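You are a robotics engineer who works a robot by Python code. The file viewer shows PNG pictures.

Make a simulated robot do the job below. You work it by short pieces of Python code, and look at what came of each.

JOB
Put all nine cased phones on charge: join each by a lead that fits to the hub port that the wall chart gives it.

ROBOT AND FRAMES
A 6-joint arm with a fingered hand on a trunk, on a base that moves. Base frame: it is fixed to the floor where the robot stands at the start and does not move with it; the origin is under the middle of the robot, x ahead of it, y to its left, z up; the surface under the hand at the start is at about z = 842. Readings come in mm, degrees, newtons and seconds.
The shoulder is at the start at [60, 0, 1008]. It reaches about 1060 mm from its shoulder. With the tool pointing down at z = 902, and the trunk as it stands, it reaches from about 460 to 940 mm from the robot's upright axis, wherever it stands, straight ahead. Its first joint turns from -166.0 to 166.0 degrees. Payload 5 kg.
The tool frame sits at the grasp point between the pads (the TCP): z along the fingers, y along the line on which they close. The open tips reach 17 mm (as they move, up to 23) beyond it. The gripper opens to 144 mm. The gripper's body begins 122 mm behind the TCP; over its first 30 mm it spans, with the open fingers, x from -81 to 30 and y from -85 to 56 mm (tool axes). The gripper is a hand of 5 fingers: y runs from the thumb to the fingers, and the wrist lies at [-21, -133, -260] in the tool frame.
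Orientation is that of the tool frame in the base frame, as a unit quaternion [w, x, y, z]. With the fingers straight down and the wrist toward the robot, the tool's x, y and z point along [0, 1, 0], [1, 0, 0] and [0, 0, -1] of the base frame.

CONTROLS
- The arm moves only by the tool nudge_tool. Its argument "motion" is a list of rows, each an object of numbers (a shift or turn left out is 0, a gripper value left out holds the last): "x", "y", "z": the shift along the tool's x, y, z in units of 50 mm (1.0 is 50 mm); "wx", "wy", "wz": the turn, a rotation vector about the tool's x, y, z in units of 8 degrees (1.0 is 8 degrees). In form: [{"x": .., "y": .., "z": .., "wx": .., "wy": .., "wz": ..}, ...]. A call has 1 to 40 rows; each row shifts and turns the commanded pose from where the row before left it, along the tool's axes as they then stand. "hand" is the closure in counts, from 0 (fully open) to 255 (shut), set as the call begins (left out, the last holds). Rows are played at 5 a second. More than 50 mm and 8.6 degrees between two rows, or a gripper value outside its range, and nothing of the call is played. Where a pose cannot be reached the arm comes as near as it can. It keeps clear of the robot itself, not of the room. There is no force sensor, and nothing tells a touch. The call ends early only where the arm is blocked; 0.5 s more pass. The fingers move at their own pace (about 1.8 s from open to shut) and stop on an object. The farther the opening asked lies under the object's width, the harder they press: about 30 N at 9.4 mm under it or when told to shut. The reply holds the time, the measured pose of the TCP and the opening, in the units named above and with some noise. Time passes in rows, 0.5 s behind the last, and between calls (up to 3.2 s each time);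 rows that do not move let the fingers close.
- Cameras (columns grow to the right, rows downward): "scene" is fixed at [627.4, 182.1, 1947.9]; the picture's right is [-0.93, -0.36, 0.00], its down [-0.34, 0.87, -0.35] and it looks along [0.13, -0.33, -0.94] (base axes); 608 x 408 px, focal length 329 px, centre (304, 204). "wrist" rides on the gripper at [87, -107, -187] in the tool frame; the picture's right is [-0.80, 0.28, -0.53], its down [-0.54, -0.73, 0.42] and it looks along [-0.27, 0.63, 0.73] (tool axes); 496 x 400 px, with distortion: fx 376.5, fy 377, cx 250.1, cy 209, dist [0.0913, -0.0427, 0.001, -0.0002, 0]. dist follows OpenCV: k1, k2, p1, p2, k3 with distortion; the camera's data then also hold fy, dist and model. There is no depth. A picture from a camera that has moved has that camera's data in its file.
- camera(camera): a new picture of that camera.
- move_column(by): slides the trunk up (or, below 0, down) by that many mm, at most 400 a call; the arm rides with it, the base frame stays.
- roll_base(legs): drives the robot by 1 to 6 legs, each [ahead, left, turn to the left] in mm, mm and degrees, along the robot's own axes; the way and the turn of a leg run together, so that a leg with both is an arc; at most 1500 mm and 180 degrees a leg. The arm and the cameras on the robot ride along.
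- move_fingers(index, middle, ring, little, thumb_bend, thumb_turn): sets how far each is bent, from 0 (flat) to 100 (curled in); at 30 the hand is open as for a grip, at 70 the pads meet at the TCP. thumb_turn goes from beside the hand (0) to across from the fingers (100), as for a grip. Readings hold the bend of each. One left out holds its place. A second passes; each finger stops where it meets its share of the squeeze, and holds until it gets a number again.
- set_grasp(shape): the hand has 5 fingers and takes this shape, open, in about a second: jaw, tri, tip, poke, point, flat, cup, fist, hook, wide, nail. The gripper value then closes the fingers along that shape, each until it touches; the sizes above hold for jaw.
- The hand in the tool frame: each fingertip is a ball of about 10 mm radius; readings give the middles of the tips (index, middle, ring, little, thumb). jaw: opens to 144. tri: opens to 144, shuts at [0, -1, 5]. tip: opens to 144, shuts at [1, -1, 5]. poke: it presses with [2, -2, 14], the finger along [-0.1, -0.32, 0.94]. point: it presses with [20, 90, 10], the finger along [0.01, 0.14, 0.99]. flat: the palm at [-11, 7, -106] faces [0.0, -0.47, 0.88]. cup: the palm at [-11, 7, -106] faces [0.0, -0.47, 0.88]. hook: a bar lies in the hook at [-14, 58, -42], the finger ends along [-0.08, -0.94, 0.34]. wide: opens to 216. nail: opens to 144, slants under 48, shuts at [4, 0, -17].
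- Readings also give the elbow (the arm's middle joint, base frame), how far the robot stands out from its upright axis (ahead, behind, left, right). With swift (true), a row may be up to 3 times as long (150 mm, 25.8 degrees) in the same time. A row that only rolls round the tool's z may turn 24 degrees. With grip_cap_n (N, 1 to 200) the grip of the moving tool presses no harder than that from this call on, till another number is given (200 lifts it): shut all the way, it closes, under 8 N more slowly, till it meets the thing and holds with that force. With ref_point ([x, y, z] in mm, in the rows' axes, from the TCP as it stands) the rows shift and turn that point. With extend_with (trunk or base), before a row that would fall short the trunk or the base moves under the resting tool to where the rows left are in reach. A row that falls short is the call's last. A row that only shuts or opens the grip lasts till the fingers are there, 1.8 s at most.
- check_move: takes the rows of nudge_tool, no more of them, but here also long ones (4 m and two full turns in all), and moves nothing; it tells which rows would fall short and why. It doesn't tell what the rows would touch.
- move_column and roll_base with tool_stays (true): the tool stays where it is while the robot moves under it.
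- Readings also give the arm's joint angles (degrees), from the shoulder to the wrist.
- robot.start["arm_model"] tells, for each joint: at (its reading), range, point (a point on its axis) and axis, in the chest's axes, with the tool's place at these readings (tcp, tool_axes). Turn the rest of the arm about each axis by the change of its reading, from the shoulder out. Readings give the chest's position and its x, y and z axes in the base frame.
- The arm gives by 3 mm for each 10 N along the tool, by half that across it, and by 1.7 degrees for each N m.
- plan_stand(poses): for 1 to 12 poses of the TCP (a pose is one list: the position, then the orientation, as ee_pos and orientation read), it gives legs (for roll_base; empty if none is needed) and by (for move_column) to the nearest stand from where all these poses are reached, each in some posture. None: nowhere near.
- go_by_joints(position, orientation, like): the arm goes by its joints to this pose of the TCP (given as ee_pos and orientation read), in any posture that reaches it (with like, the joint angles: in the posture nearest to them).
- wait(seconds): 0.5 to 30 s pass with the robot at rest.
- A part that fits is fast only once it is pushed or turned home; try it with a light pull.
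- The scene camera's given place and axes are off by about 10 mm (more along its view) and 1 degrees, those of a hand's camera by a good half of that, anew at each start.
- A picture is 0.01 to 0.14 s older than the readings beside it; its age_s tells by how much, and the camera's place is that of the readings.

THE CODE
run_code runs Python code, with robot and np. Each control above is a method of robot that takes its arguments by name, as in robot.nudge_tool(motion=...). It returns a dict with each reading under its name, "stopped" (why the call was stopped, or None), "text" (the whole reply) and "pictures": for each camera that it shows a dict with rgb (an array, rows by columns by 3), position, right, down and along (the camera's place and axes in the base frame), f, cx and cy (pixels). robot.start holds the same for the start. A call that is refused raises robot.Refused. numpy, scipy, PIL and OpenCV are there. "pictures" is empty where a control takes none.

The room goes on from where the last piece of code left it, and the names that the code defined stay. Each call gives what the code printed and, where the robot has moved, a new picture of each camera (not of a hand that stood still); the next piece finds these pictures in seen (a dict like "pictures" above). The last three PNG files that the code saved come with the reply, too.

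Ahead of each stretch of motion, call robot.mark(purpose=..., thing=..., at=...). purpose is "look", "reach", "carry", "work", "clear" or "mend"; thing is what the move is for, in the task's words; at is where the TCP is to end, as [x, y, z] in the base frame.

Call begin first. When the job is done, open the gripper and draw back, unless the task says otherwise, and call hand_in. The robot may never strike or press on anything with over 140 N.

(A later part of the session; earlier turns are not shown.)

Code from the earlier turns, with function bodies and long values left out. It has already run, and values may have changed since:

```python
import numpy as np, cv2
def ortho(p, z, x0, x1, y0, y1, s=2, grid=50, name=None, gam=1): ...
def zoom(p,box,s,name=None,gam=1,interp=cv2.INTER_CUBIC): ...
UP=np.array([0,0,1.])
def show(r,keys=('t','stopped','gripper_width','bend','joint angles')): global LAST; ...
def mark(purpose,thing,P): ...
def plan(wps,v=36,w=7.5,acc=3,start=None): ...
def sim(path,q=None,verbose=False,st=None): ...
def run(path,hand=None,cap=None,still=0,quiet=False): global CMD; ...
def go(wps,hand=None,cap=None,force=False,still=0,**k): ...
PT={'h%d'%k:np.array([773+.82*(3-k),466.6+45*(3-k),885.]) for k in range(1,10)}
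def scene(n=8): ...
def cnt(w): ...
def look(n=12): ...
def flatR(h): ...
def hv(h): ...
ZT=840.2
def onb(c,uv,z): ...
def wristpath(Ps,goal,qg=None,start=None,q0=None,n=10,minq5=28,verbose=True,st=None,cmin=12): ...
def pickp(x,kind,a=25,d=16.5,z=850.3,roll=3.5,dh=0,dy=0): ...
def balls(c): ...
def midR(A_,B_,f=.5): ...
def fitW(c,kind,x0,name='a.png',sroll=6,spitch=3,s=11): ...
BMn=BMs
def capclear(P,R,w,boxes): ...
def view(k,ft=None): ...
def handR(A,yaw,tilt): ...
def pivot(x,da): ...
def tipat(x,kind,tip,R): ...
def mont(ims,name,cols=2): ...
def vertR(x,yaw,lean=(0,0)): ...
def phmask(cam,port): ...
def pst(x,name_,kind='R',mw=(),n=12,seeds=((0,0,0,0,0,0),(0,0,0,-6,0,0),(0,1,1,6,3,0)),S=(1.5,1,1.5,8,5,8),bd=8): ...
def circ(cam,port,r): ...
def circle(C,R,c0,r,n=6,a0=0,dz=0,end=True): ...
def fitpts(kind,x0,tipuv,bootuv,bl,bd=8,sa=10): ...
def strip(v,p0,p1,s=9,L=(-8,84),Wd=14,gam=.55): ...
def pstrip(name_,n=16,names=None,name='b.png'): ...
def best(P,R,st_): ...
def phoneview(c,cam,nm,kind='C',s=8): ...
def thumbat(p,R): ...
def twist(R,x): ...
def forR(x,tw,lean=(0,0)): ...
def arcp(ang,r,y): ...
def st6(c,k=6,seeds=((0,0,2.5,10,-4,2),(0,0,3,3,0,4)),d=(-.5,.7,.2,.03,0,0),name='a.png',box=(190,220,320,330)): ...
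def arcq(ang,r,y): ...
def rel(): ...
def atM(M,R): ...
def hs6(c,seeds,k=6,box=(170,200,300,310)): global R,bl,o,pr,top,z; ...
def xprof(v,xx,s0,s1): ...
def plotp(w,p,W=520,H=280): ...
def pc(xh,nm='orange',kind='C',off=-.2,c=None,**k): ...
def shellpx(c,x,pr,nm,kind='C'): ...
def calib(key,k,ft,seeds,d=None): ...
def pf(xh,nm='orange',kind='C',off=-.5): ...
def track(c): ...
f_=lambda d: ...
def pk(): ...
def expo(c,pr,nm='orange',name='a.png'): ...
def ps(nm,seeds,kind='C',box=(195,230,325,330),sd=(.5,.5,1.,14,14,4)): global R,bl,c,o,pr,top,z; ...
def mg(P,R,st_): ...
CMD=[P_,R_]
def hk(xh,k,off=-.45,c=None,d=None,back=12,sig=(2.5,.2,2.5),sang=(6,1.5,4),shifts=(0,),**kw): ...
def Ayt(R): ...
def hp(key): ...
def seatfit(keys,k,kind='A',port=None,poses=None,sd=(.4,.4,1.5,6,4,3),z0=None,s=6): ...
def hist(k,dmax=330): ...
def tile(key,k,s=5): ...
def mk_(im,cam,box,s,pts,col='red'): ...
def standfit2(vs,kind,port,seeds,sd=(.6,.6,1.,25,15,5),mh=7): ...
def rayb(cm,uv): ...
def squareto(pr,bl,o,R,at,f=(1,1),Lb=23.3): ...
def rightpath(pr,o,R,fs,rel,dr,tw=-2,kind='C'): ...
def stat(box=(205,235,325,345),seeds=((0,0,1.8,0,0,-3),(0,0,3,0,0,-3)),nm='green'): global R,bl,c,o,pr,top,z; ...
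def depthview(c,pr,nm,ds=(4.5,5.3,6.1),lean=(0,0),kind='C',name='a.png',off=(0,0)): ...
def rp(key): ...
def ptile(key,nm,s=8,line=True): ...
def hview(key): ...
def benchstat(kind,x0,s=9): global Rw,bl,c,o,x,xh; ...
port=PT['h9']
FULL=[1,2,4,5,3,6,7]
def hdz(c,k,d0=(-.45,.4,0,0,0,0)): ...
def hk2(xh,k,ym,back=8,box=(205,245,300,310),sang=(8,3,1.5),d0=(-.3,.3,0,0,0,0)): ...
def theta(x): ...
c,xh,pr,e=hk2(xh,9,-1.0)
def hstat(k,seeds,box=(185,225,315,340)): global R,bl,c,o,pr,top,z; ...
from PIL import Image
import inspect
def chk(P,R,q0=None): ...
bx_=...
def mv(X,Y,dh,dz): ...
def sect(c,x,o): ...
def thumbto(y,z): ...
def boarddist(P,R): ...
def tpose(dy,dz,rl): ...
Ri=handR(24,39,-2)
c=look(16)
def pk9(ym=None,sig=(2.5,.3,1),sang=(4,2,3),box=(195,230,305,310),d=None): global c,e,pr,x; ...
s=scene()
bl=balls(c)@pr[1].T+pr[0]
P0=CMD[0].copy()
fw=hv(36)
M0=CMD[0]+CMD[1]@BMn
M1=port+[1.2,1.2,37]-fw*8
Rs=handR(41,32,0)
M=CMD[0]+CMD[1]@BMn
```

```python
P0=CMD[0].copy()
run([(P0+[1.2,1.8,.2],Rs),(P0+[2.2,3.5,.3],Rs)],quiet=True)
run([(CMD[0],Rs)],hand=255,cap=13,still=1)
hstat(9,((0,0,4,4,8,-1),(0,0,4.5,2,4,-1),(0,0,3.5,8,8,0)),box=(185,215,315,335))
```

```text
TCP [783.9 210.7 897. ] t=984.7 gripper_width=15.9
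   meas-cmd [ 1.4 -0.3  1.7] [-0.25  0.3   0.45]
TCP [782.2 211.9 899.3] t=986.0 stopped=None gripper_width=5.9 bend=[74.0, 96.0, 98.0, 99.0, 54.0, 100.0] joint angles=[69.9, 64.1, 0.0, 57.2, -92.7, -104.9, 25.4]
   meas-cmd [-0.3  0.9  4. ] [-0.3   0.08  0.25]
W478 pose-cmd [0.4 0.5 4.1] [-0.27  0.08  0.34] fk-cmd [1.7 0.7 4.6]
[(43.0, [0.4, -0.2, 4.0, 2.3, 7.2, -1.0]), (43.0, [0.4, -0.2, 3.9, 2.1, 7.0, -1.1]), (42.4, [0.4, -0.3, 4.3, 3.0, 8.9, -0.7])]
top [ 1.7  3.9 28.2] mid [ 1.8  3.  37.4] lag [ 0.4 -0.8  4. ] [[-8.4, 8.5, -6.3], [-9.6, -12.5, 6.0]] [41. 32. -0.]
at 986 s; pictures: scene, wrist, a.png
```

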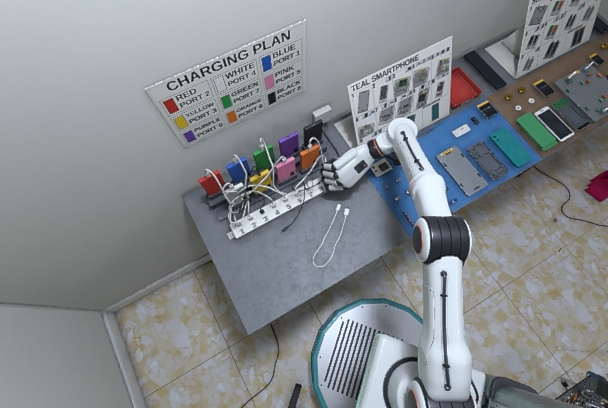

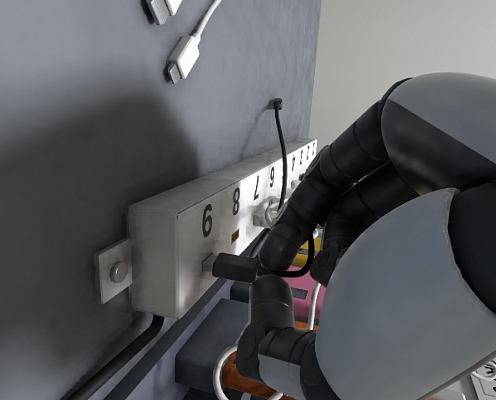

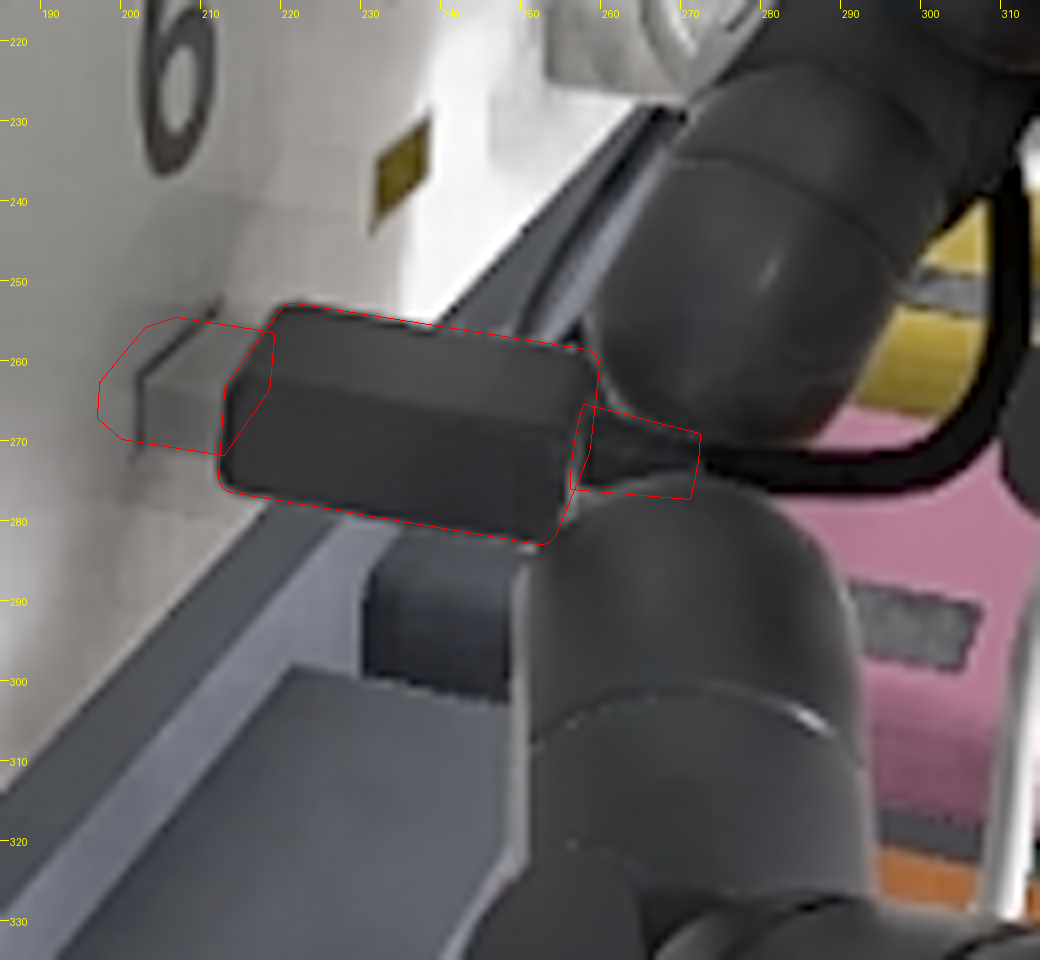

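```python
P0=CMD[0].copy()
run([(P0+d_,Rs) for d_ in ([-.8,-1.6,-.5],[-1.4,-3.2,-1.5],[-1.5,-3.6,-4],[-1.5,-3.3,-6.5],[-1.2,-3.8,-8.5],[-1.5,-3.3,-10])],still=1)
hstat(9,((0,0,9,0,0,-1),(0,0,7,1,2,-1),(0,0,5,2,4,0)),box=(195,225,305,315))
```

```text
TCP [782.6 209.3 895. ] t=987.6 stopped=None gripper_width=3.2 bend=[74.0, 100.0, 100.0, 100.0, 56.0, 100.0] joint angles=[70.2, 64.8, 0.0, 56.7, -92.6, -105.1, 25.3]
   meas-cmd [1.6 1.6 9.7] [-0.17  0.17  0.19]
W479 pose-cmd [1.5 1.4 9.4] [-0.16  0.11  0.28] fk-cmd [2.2 0.8 9.7]
[(28.5, [0.1, -0.1, 8.9, 1.4, 5.9, -3.3]), (28.4, [0.2, -0.1, 9.1, 0.6, 5.4, -3.2]), (27.5, [0.1, -0.1, 10.2, -0.5, 2.5, -3.5])]
top [ 0.9  3.2 23.4] mid [-0.2  3.3 33.1] lag [0.7 0.6 9.4] [[-8.8, 7.9, -7.2], [-10.4, -10.0, 4.8]] [41. 32. -0.]
at 988 s; pictures: scene, wrist, a.png
```

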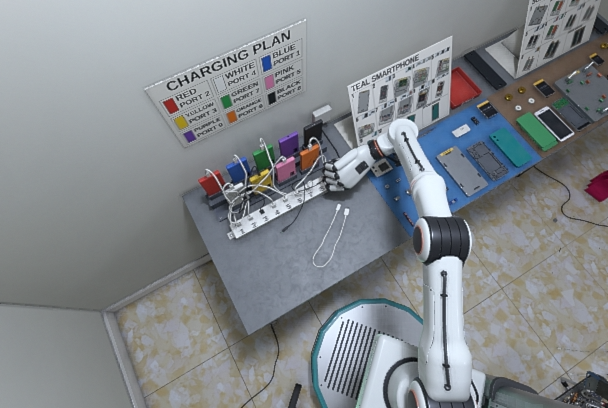

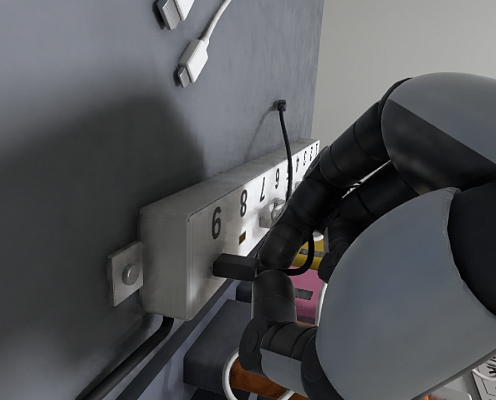

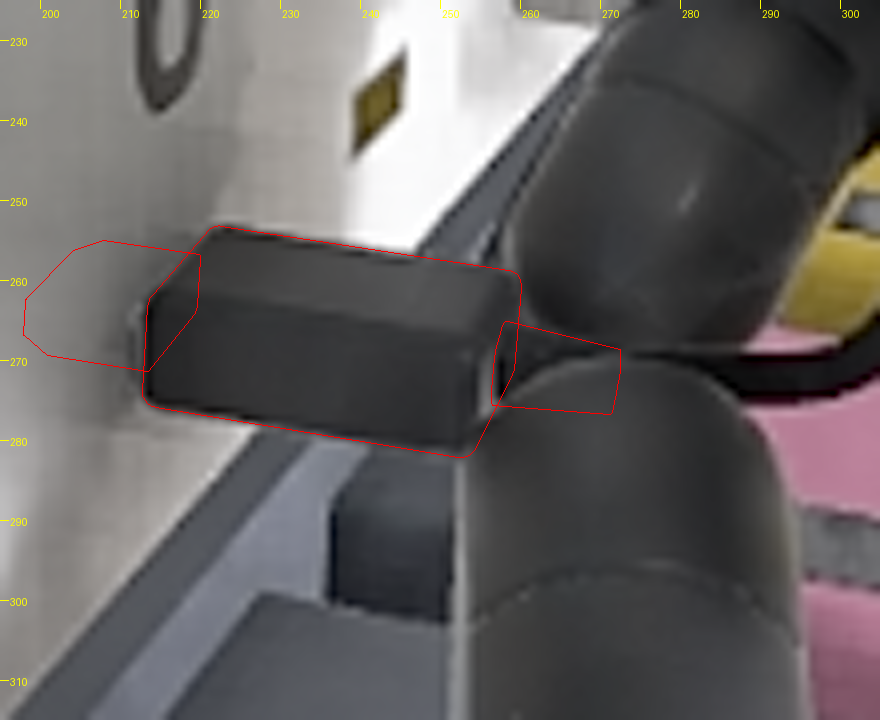

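```python
P0=CMD[0].copy()
run([(P0+d_,Rs) for d_ in ([-.3,-1.8,0],[-.4,-3.4,-.5],[-.2,-4,-1],[0,-3,-1])],still=1)
hstat(9,((0,0,9.2,0,0,-1),(0,0,9,1,4,-1)),box=(195,225,305,315))
zoom(c,(200,240,260,290),16,gam=.55).save('w.png')
```

```text
TCP [781.  207.2 894.3] t=988.7 stopped=None gripper_width=3.3 bend=[74.0, 100.0, 100.0, 100.0, 56.0, 100.0] joint angles=[70.4, 65.1, 0.0, 56.1, -92.5, -105.5, 25.7]
   meas-cmd [-0.1  2.5 10. ] [-0.05  0.25  0.14]
W480 pose-cmd [0.5 1.9 9.7] [0.   0.25 0.19] fk-cmd [ 2.3  0.8 10.9]
[(27.2, [0.2, -0.1, 9.6, -1.8, -1.1, -4.3]), (27.1, [0.2, -0.1, 9.5, -1.9, -1.3, -4.3])]
top [-0.8 -0.7 22.9] mid [-0.5  0.3 32.6] lag [ 0.5  1.2 10.3] [[-8.2, 9.9, -5.3], [-11.3, -7.5, 6.4]] [41. 32. -0.]
at 989 s; pictures: scene, wrist, a.png, w.png
```

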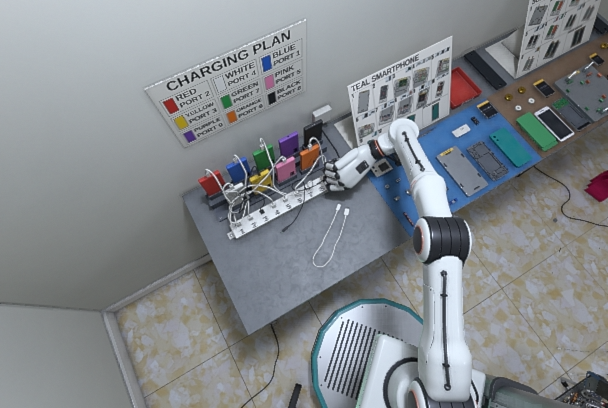

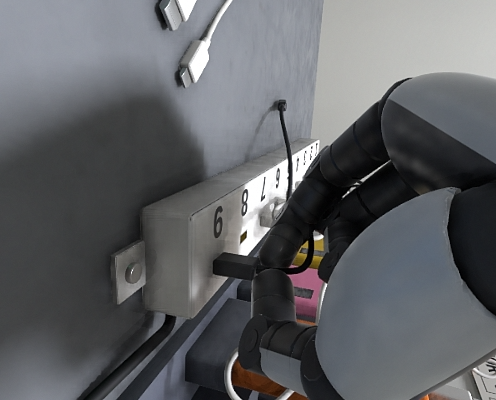

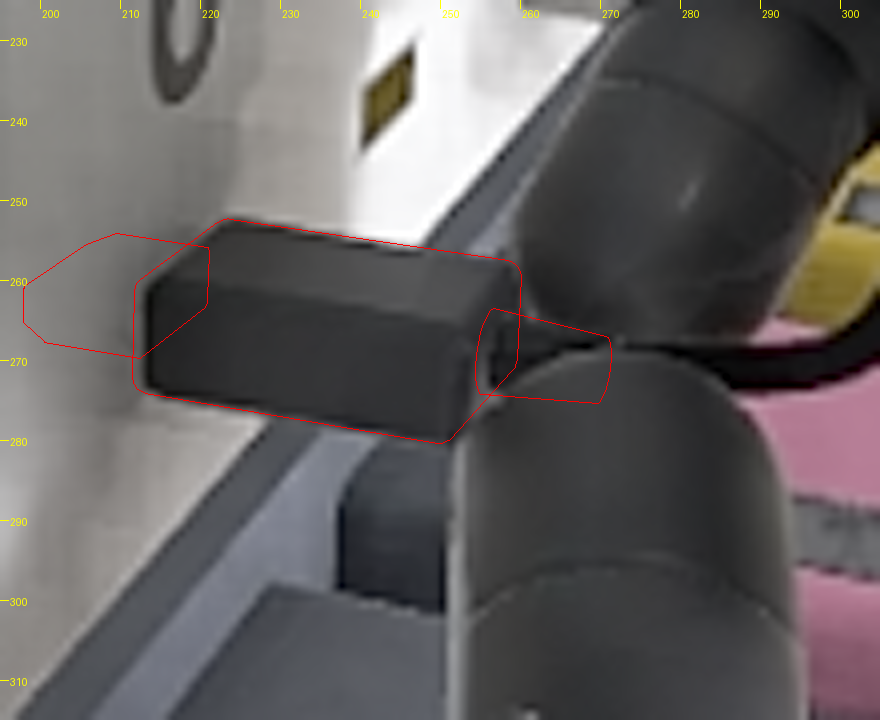

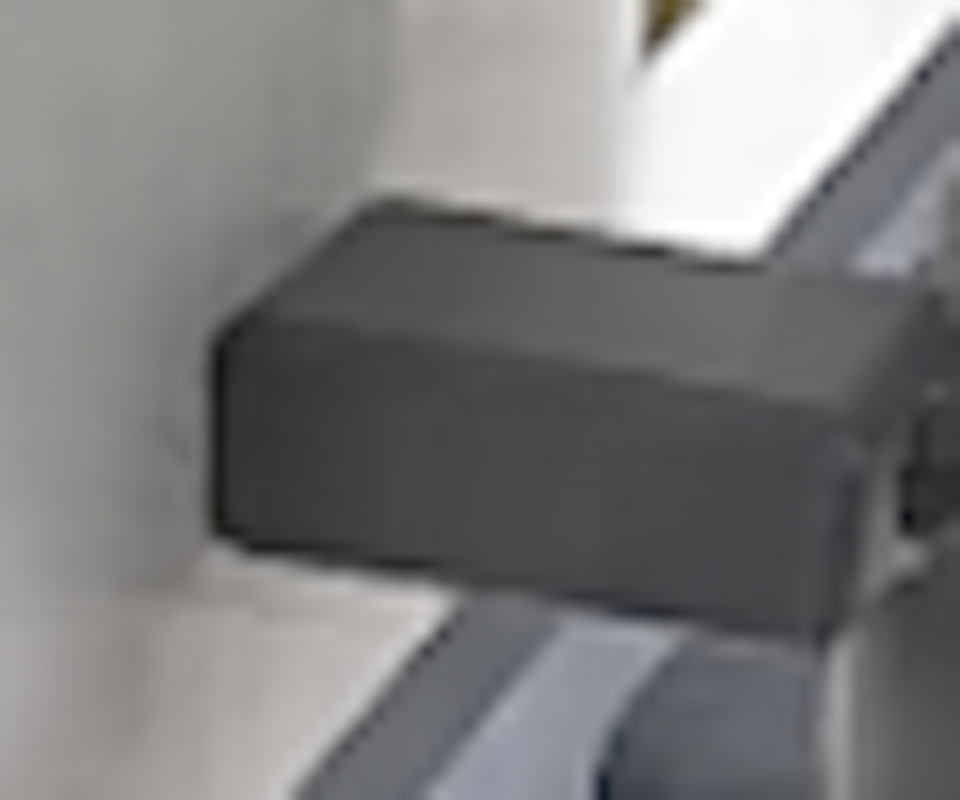

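```python
FULL=sorted(set(FULL)|{9})
mark('clear','black lead hub plug in port 9',[735,200,930])
P0=CMD[0].copy()
run([(P0+[0,.7,4],Rs),(P0+[0,1.2,7.5],Rs)],hand=255,cap=7,quiet=True)
run([(P0+[0,1.2,9],Rs)],hand=cnt(20),cap=13,still=1,quiet=True)
P0=CMD[0].copy(); R1=handR(62,-5,0)
go([(P0-hv(32)*12+UP*2,Rs),(P0-hv(25)*38+UP*12,handR(48,22,0)),(np.array([712,225,935.]),R1)],v=18,w=7,still=1)
c=look(12); Image.fromarray(np.clip(255*(c['f32']/255)**.7,0,255).astype(np.uint8)).resize((1240,1000),Image.BICUBIC).save('b.png')
s=scene(); ortho(s,ZT+60,620,900,130,500,s=3,grid=50,name='s.png',gam=.6)
```

```text
TCP [781.4 206.9 896.1] t=989.4 gripper_width=1.8
   meas-cmd [0.4 1.  4.3] [-0.    0.28  0.29]
TCP [781.6 205.9 894.3] t=990.3 gripper_width=18.2
   meas-cmd [ 0.6 -0.1  1. ] [-0.21  0.14  0.3 ]
  sim: rows 9 err 0.0 jump 8 margin 50 q5 66..105 clear 38 ('knuckle', 'hub') q [  67.   35.    0.   97. -105.  -66.   40.]
TCP [713.4 224.3 937.1] t=992.7 stopped=None gripper_width=20.0 bend=[72.0, 93.0, 95.0, 96.0, 50.0, 100.0] joint angles=[66.6, 34.7, 0.0, 96.2, -104.9, -65.9, 40.1]
   meas-cmd [ 1.4 -0.7  2.1] [0.07 0.15 0.09]
W481 pose-cmd [ 0.9 -0.5  2.7] [0.09 0.13 0.07] fk-cmd [ 1.7 -0.3  2.9]
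at 993 s; pictures: scene, wrist, b.png, s.png
```

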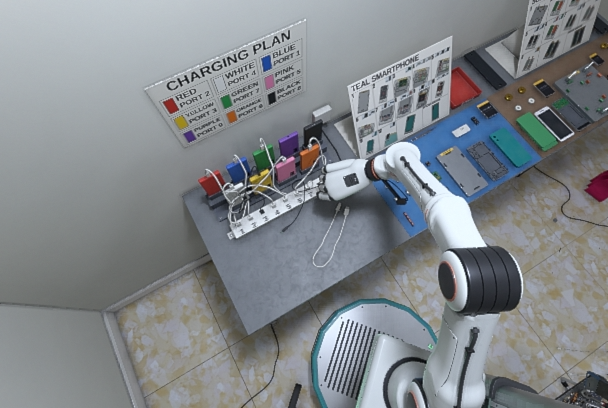

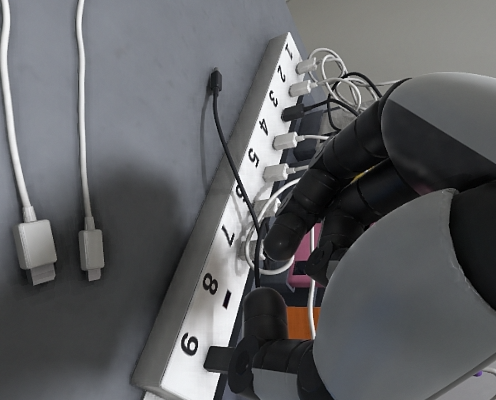

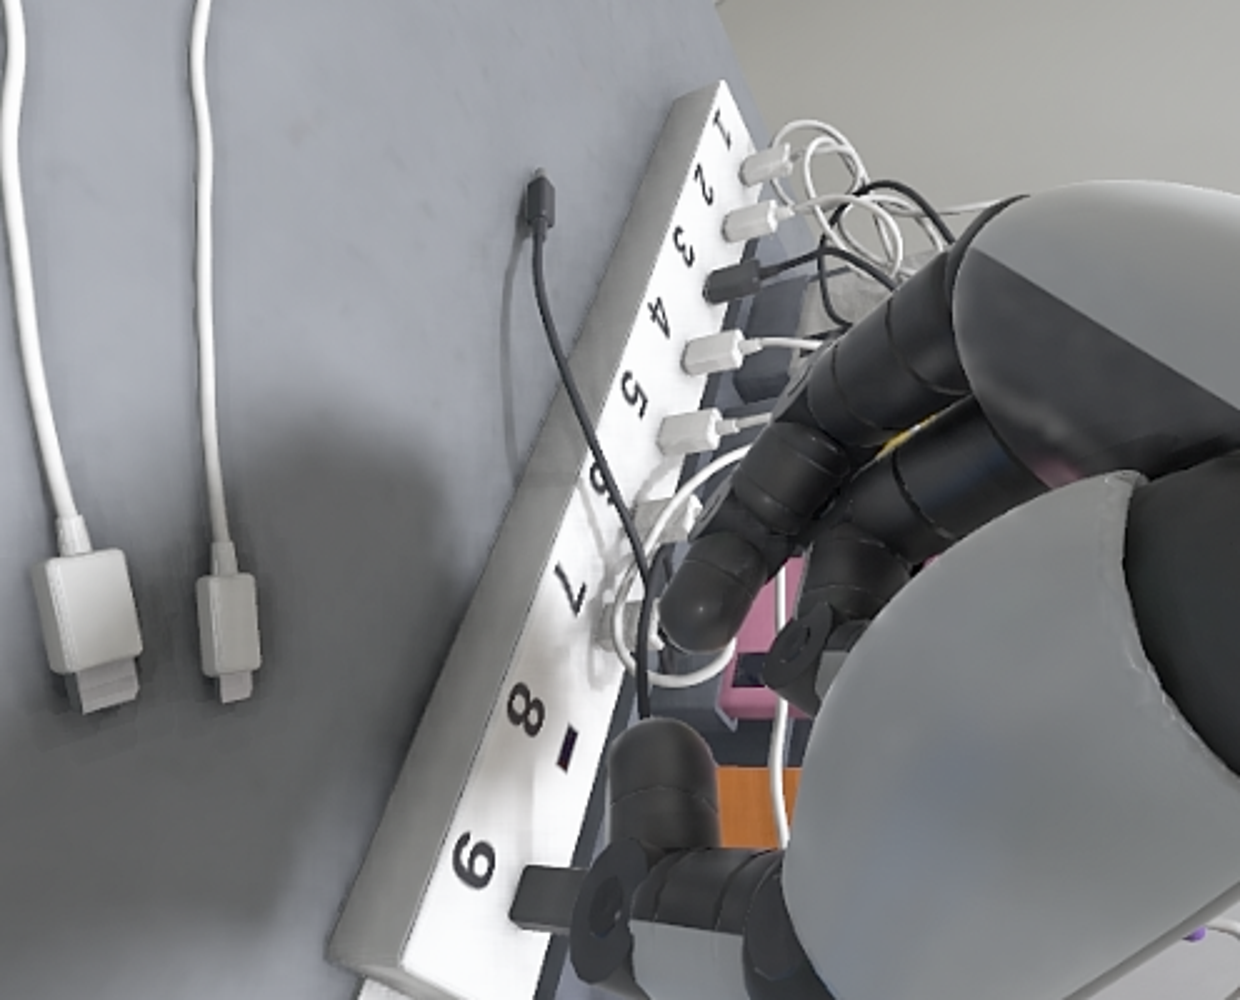

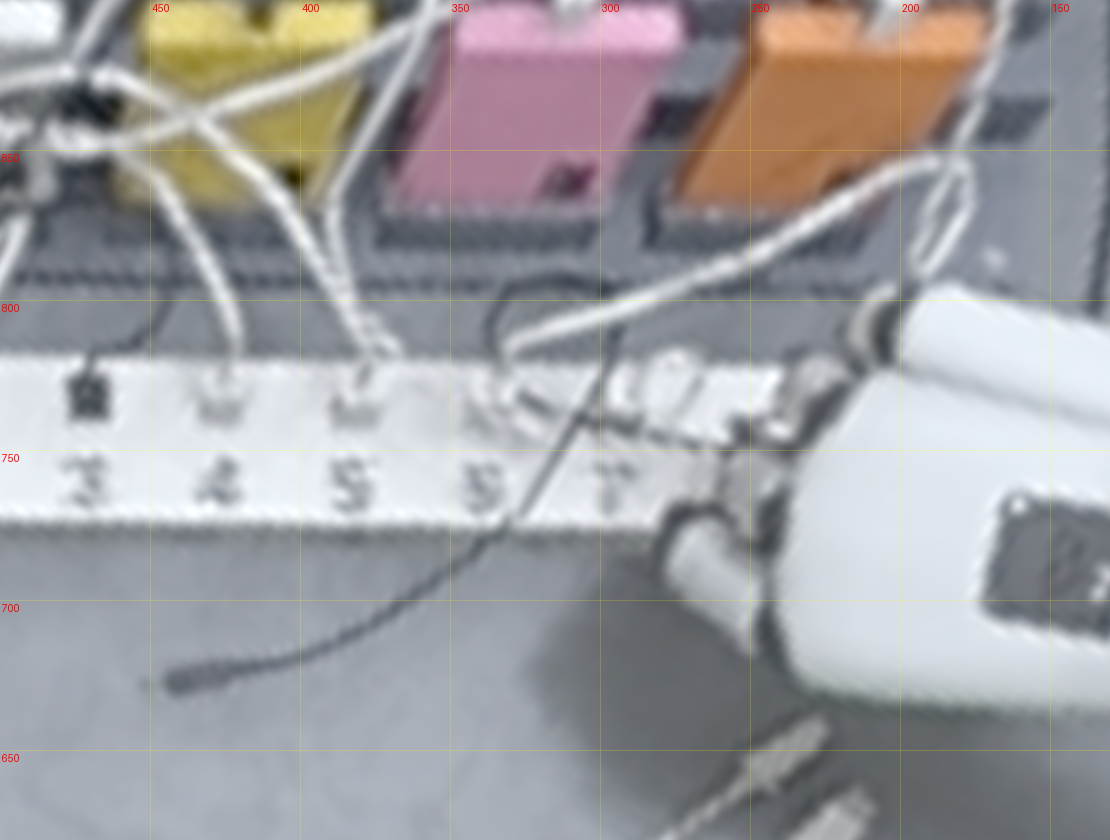

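```python
print([onb(c,uv,ZT+5).round(1) for uv in ((215,68),(216,73),(216.5,90))])
zoom(c,(200,55,235,110),10,gam=.6).save('a.png')
x7A,_=fitW(c,'A',[639.5,204,-30,0,0],name='a1.png',s=6); x7C,_=fitW(c,'C',[673.8,212.8,-36.5,0,0],name=None)
zoom(c,(225,165,325,295),8,gam=.6).save('w.png')
zoom(s,(255,175,315,215),18,gam=.8).save('s.png')
```

```text
[array([682.5, 444. , 845.2]), array([685.9, 440.8, 845.2]), array([694.7, 425.7, 845.2])]
   bench fit 108.4 [640.2 201.5 -43.9   7.   -1.9]
   bench fit 44.3 [674.  211.5 -45.7   5.   -4. ]
at 993 s; pictures: a1.png, w.png, s.png
```

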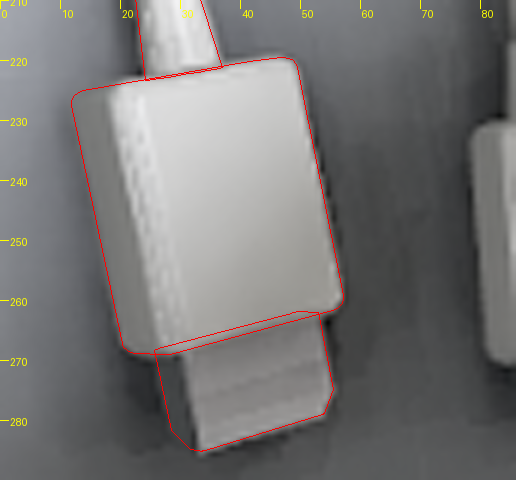

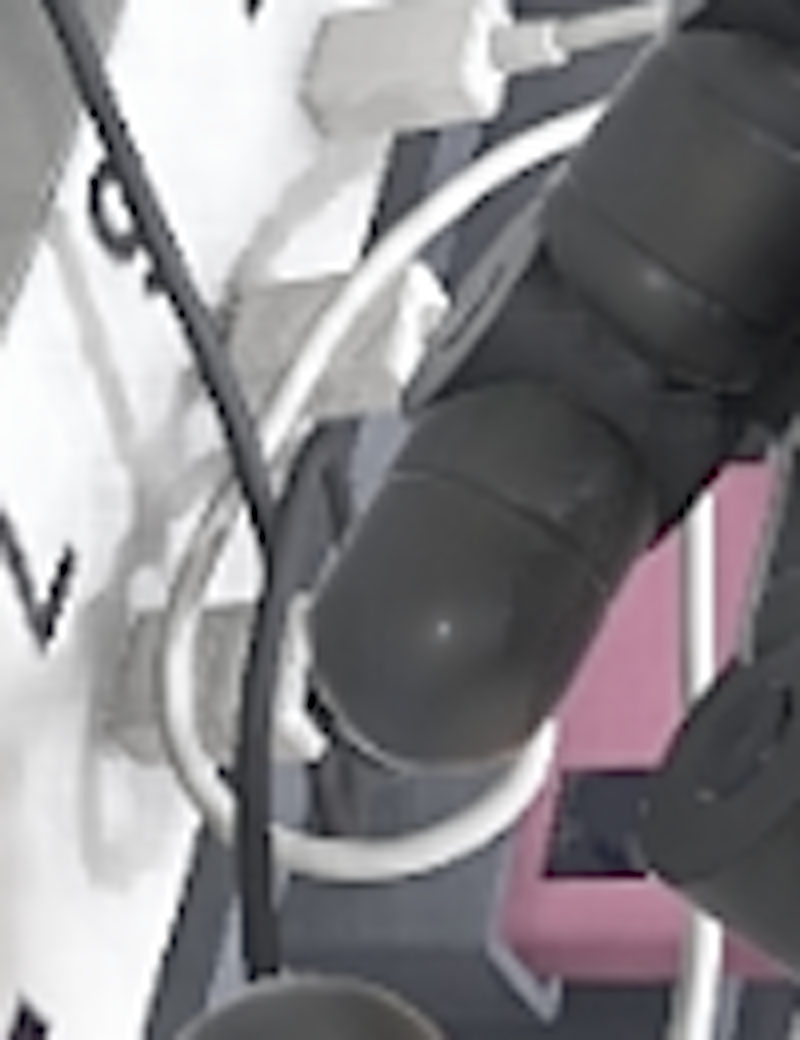

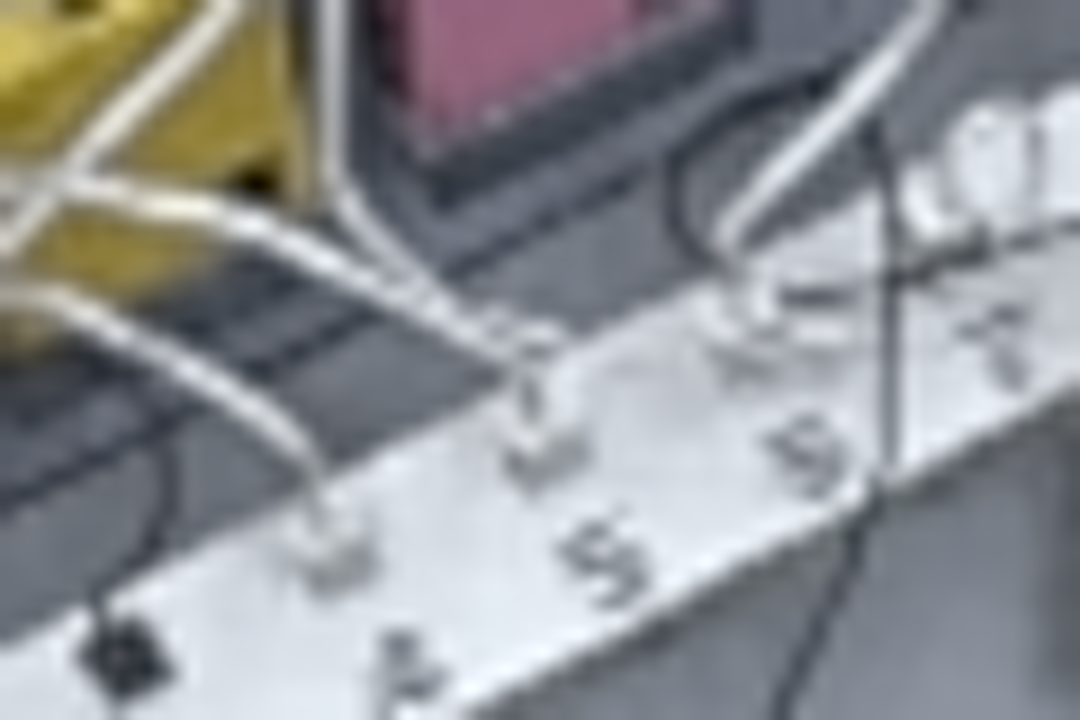

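```python
ortho(s,ZT+4,480,800,150,560,s=2.6,grid=50,name='s.png',gam=.7)
xr,(o,Rw)=fitW(c,'R',[685.5,441,120,0,-8],name='a.png',s=8,sroll=15,spitch=8)
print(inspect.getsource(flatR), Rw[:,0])
bx2=dict(bx_); 
for j in (3,4,5,6): bx2['p%d'%j]=(PT['h%d'%j]+[-4.2,-8,0],PT['h%d'%j]+[4.2,8,40])
q_=np.array(LAST['joint angles'])
for a in (-25,-10):
  for dh in (10,25):
    P,R=pickp(xr,'R',a=a,d=12,roll=5,z=851.5,dh=dh); print(a,dh,P.round(0),capclear(P,R,17,bx2)[:3],chk(P,R)[:2])
for X,Y,h in ((640,450,115),(645,450,100),(655,450,90)):
    P,R=pickp([X,Y,h],'R',a=28,d=17,roll=5); print(X,Y,h,capclear(P,R,17,bx2)[:3],chk(P,R))
```

```text
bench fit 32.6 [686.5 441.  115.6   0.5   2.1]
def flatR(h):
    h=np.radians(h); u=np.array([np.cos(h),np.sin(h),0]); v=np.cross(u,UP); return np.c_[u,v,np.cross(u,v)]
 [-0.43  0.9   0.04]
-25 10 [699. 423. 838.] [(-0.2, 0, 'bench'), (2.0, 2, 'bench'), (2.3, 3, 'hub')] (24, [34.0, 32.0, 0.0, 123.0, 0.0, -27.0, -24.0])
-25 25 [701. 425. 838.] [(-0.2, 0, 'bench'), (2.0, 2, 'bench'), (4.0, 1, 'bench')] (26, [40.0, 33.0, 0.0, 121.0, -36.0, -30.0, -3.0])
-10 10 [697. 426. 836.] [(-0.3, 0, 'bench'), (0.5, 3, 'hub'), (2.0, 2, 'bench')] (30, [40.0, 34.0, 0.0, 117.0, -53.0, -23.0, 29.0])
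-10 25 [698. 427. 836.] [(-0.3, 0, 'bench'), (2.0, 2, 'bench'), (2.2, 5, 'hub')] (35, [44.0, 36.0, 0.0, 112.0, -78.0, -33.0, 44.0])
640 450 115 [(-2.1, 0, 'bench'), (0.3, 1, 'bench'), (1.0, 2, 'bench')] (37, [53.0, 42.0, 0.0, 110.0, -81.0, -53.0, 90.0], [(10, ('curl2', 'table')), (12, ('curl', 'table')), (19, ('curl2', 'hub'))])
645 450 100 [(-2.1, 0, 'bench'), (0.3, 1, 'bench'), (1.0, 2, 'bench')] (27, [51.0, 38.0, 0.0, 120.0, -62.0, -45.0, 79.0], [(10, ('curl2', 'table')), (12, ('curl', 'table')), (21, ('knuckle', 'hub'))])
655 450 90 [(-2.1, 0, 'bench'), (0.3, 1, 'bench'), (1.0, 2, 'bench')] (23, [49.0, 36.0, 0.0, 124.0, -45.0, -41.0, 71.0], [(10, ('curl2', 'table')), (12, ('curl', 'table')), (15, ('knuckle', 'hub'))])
at 993 s; pictures: s.png, a.png
```

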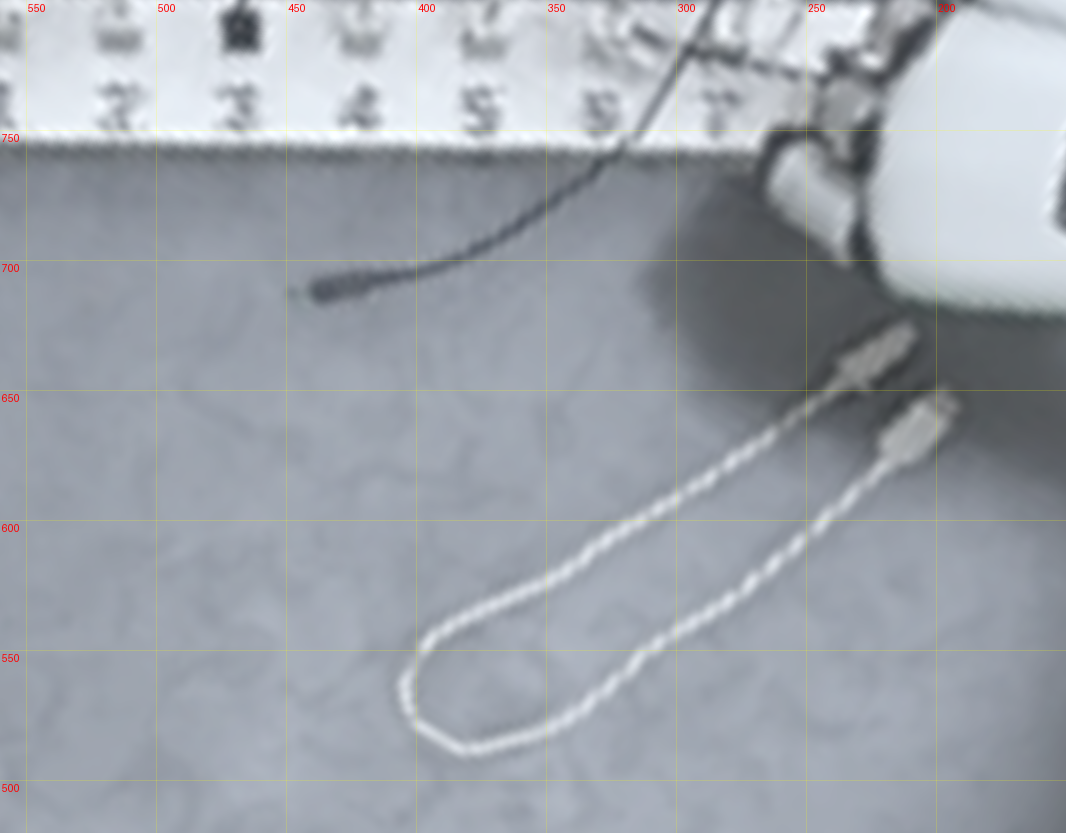

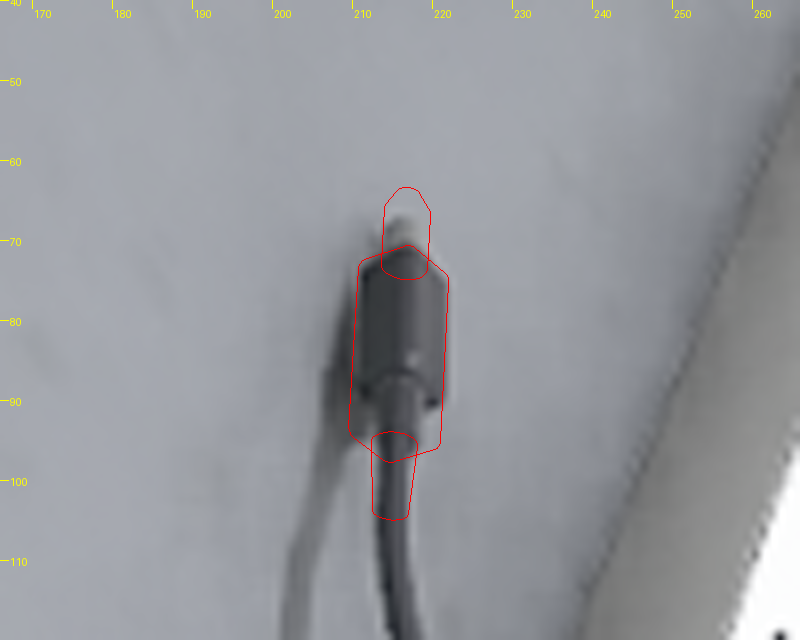

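```python
for r0 in (0,-20,20):
    xr,(o,Rw)=fitW(c,'R',[687,441,103,r0,-14],name='a%d.png'%r0,s=6,sroll=12,spitch=6); print(o.round(1),(o-Rw[:,0]*23).round(1))
```

```text
bench fit 34.6 [687.4 440.9  98.1   4.3 -14.3]
[687.4 440.9 844.7] [690.6 418.8 850.4]
   bench fit 31.9 [687.4 440.8  98.2  -4.2 -13.2]
[687.4 440.8 844.6] [690.6 418.6 849.8]
   bench fit 34.4 [687.4 440.9  98.2   4.9 -14.1]
[687.4 440.9 844.7] [690.6 418.9 850.3]
at 993 s; pictures: a0.png, a-20.png, a20.png
```

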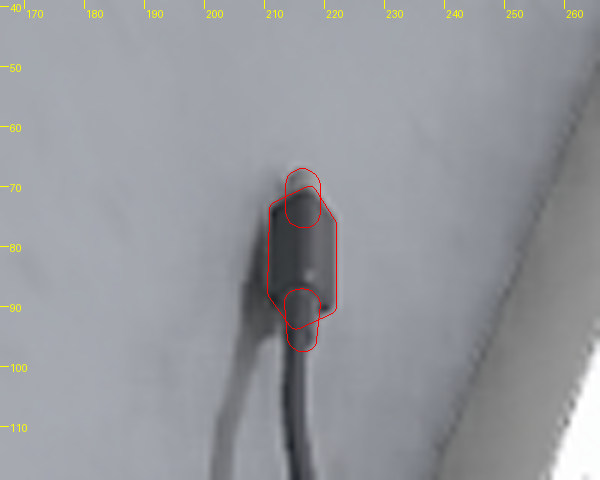

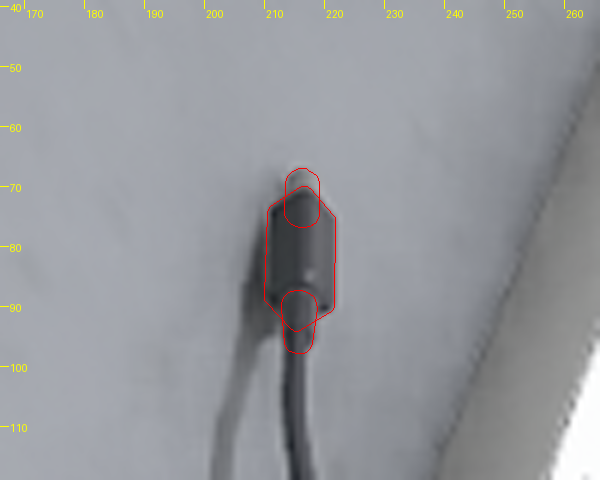

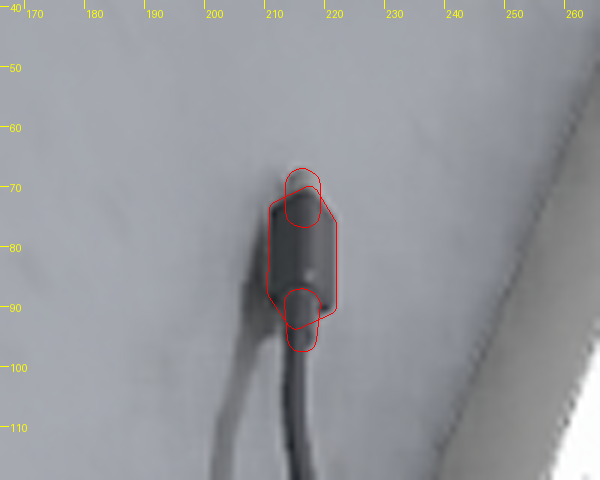

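```python
bx2['hub']=((734.5,169.8,800),(791,590,870.55))
for a in (12,17):
  for dh in (-8,0,8):
   for roll in (8,13):
    P,R=pickp(xr,'R',a=a,d=16.5,roll=roll,z=855,dh=dh); print(a,dh,roll,P.round(0),capclear(P,R,17,bx2)[:3],chk(P,R)[:2],chk(P,R)[2][0])
```

```text
12 -8 8 [692. 425. 838.] [(-0.5, 3, 'hub'), (1.6, 2, 'hub'), (1.8, 0, 'bench')] (25, [41.0, 33.0, 0.0, 122.0, -23.0, -27.0, 40.0]) (4, ('knuckle', 'hub'))
12 -8 13 [694. 425. 838.] [(-0.5, 1, 'bench'), (0.2, 0, 'bench'), (2.5, 3, 'hub')] (22, [42.0, 34.0, 0.0, 125.0, -14.0, -36.0, 35.0]) (8, ('knuckle', 'hub'))
12 0 8 [692. 425. 838.] [(-0.3, 3, 'hub'), (1.8, 0, 'bench'), (1.9, 2, 'hub')] (28, [44.0, 34.0, 0.0, 119.0, -42.0, -29.0, 52.0]) (2, ('curl2', 'hub'))
12 0 13 [694. 425. 838.] [(-0.5, 1, 'bench'), (0.2, 0, 'bench'), (2.8, 3, 'hub')] (25, [45.0, 35.0, 0.0, 122.0, -31.0, -37.0, 44.0]) (5, ('curl2', 'hub'))
12 8 8 [692. 425. 838.] [(0.6, 3, 'hub'), (1.8, 0, 'bench'), (2.9, 2, 'hub')] (31, [46.0, 36.0, 0.0, 116.0, -58.0, -33.0, 61.0]) (1, ('curl2', 'hub'))
12 8 13 [694. 426. 838.] [(-0.5, 1, 'bench'), (0.2, 0, 'bench'), (3.6, 3, 'hub')] (28, [47.0, 37.0, 0.0, 119.0, -47.0, -40.0, 52.0]) (4, ('curl2', 'hub'))
17 -8 8 [692. 426. 838.] [(-0.6, 3, 'hub'), (1.6, 2, 'hub'), (1.8, 0, 'bench')] (26, [44.0, 35.0, 0.0, 121.0, -33.0, -31.0, 52.0]) (1, ('curl2', 'hub'))
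17 -8 13 [694. 426. 838.] [(-0.9, 1, 'bench'), (0.1, 0, 'bench'), (2.4, 3, 'hub')] (23, [44.0, 35.0, 0.0, 124.0, -23.0, -39.0, 45.0]) (5, ('curl2', 'hub'))
17 0 8 [692. 426. 838.] [(-0.5, 3, 'hub'), (1.7, 2, 'hub'), (1.8, 0, 'bench')] (29, [47.0, 36.0, 0.0, 118.0, -50.0, -34.0, 62.0]) (-3, ('curl2', 'hub'))
17 0 13 [694. 427. 838.] [(-0.9, 1, 'bench'), (0.1, 0, 'bench'), (2.6, 3, 'hub')] (27, [47.0, 37.0, 0.0, 120.0, -39.0, -41.0, 53.0]) (1, ('curl2', 'hub'))
17 8 8 [692. 427. 838.] [(-1.4, 6, 'hub'), (0.2, 3, 'hub'), (1.0, 5, 'hub')] (33, [49.0, 38.0, 0.0, 114.0, -64.0, -38.0, 70.0]) (-4, ('curl2', 'hub'))
17 8 13 [693. 427. 838.] [(-0.9, 1, 'bench'), (0.1, 0, 'bench'), (1.5, 6, 'hub')] (30, [50.0, 39.0, 0.0, 117.0, -53.0, -44.0, 61.0]) (-1, ('curl2', 'hub'))
at 993 s; pictures: none, as the robot has not moved
```

```python
Pg,Rg=pickp(xr,'R',a=13,d=16.5,roll=11,z=856,dh=2,dy=-2.5)
Ph=Pg+[-4,2,24]
wps=wristpath([np.array([690,300,935.]),np.array([680,385,905.])],(Ph,Rg),minq5=25)
path=plan(wps,v=30,w=7.5); print(sim(path))
for p_,r_ in path[::2]: print(p_.round(0),Ayt(r_),capclear(p_,r_,17,bx2)[:1])
```

```text
wristpath turn 81 (direct 80) clear 46 (0, 0) [[-14, 64, 5], [-29, 70, 12], [-43, 80, 17], [-58, 90, 17], [-72, 99, 13]]
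  sim: rows 13 err 0.0 jump 6 margin 24 q5 34..65 clear 28 ('curl2', 'hub') q [ 45.  31.   0. 122. -44. -34.  54.]
(True, array([ 45.49,  31.17,   0.  , 122.11, -44.14, -33.62,  53.55]))
[710. 230. 935.] [62.5 -7.   1.3] [(73.9, 2, 'hub')]
[700. 260. 935.] [ 65.9 -17.3   7.5] [(78.8, 2, 'hub')]
[690. 301. 935.] [ 72.2 -30.3  13.4] [(77.1, 2, 'p6')]
[682. 352. 922.] [ 81.3 -43.9  16.7] [(74.1, 5, 'p6')]
[680. 394. 899.] [ 91.1 -58.   16.4] [(56.5, 2, 'hub')]
[683. 419. 876.] [ 99.5 -72.   13.3] [(35.3, 2, 'hub')]
[687. 427. 863.] [103.  -78.8  11. ] [(22.7, 2, 'hub')]
at 993 s; pictures: none, as the robot has not moved
```

```python
mark('reach','black lead round pin',Pg)
run(path,hand=cnt(17),still=1)
c=look(12); xr,(o,Rw)=fitW(c,'R',xr,s=8,sroll=15,spitch=4)
bl=balls(c)@c['pr'][1].T+c['pr'][0]; print([(Rw.T@(b-o)).round(1).tolist() for b in bl],bl[:,2].round(1))
Image.fromarray(np.clip(255*(c['f32']/255)**.7,0,255).astype(np.uint8)).resize((1240,1000),Image.BICUBIC).save('b.png')
s=scene(); ortho(s,ZT+60,700,950,130,420,s=3.5,grid=50,name='s.png',gam=.6)
```

```text
TCP [686.5 427.8 864. ] t=996.1 stopped=None gripper_width=16.2 bend=[73.0, 93.0, 95.0, 96.0, 50.0, 100.0] joint angles=[45.6, 31.0, 0.0, 122.2, -44.5, -33.7, 53.9]
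   meas-cmd [-0.2  0.7  1.4] [0.05 0.02 0.27]
W482 pose-cmd [-0.9  0.6  0.6] [0.02 0.03 0.19] fk-cmd [ 0.1 -0.4  1.3]
   bench fit 15.4 [688.2 440.1  97.5  -8.1 -11.9]
[[-18.2, 17.5, -32.3], [-20.0, -22.7, -32.3]] [882.  876.9]
at 996 s; pictures: scene, wrist, a.png, b.png, s.png
```

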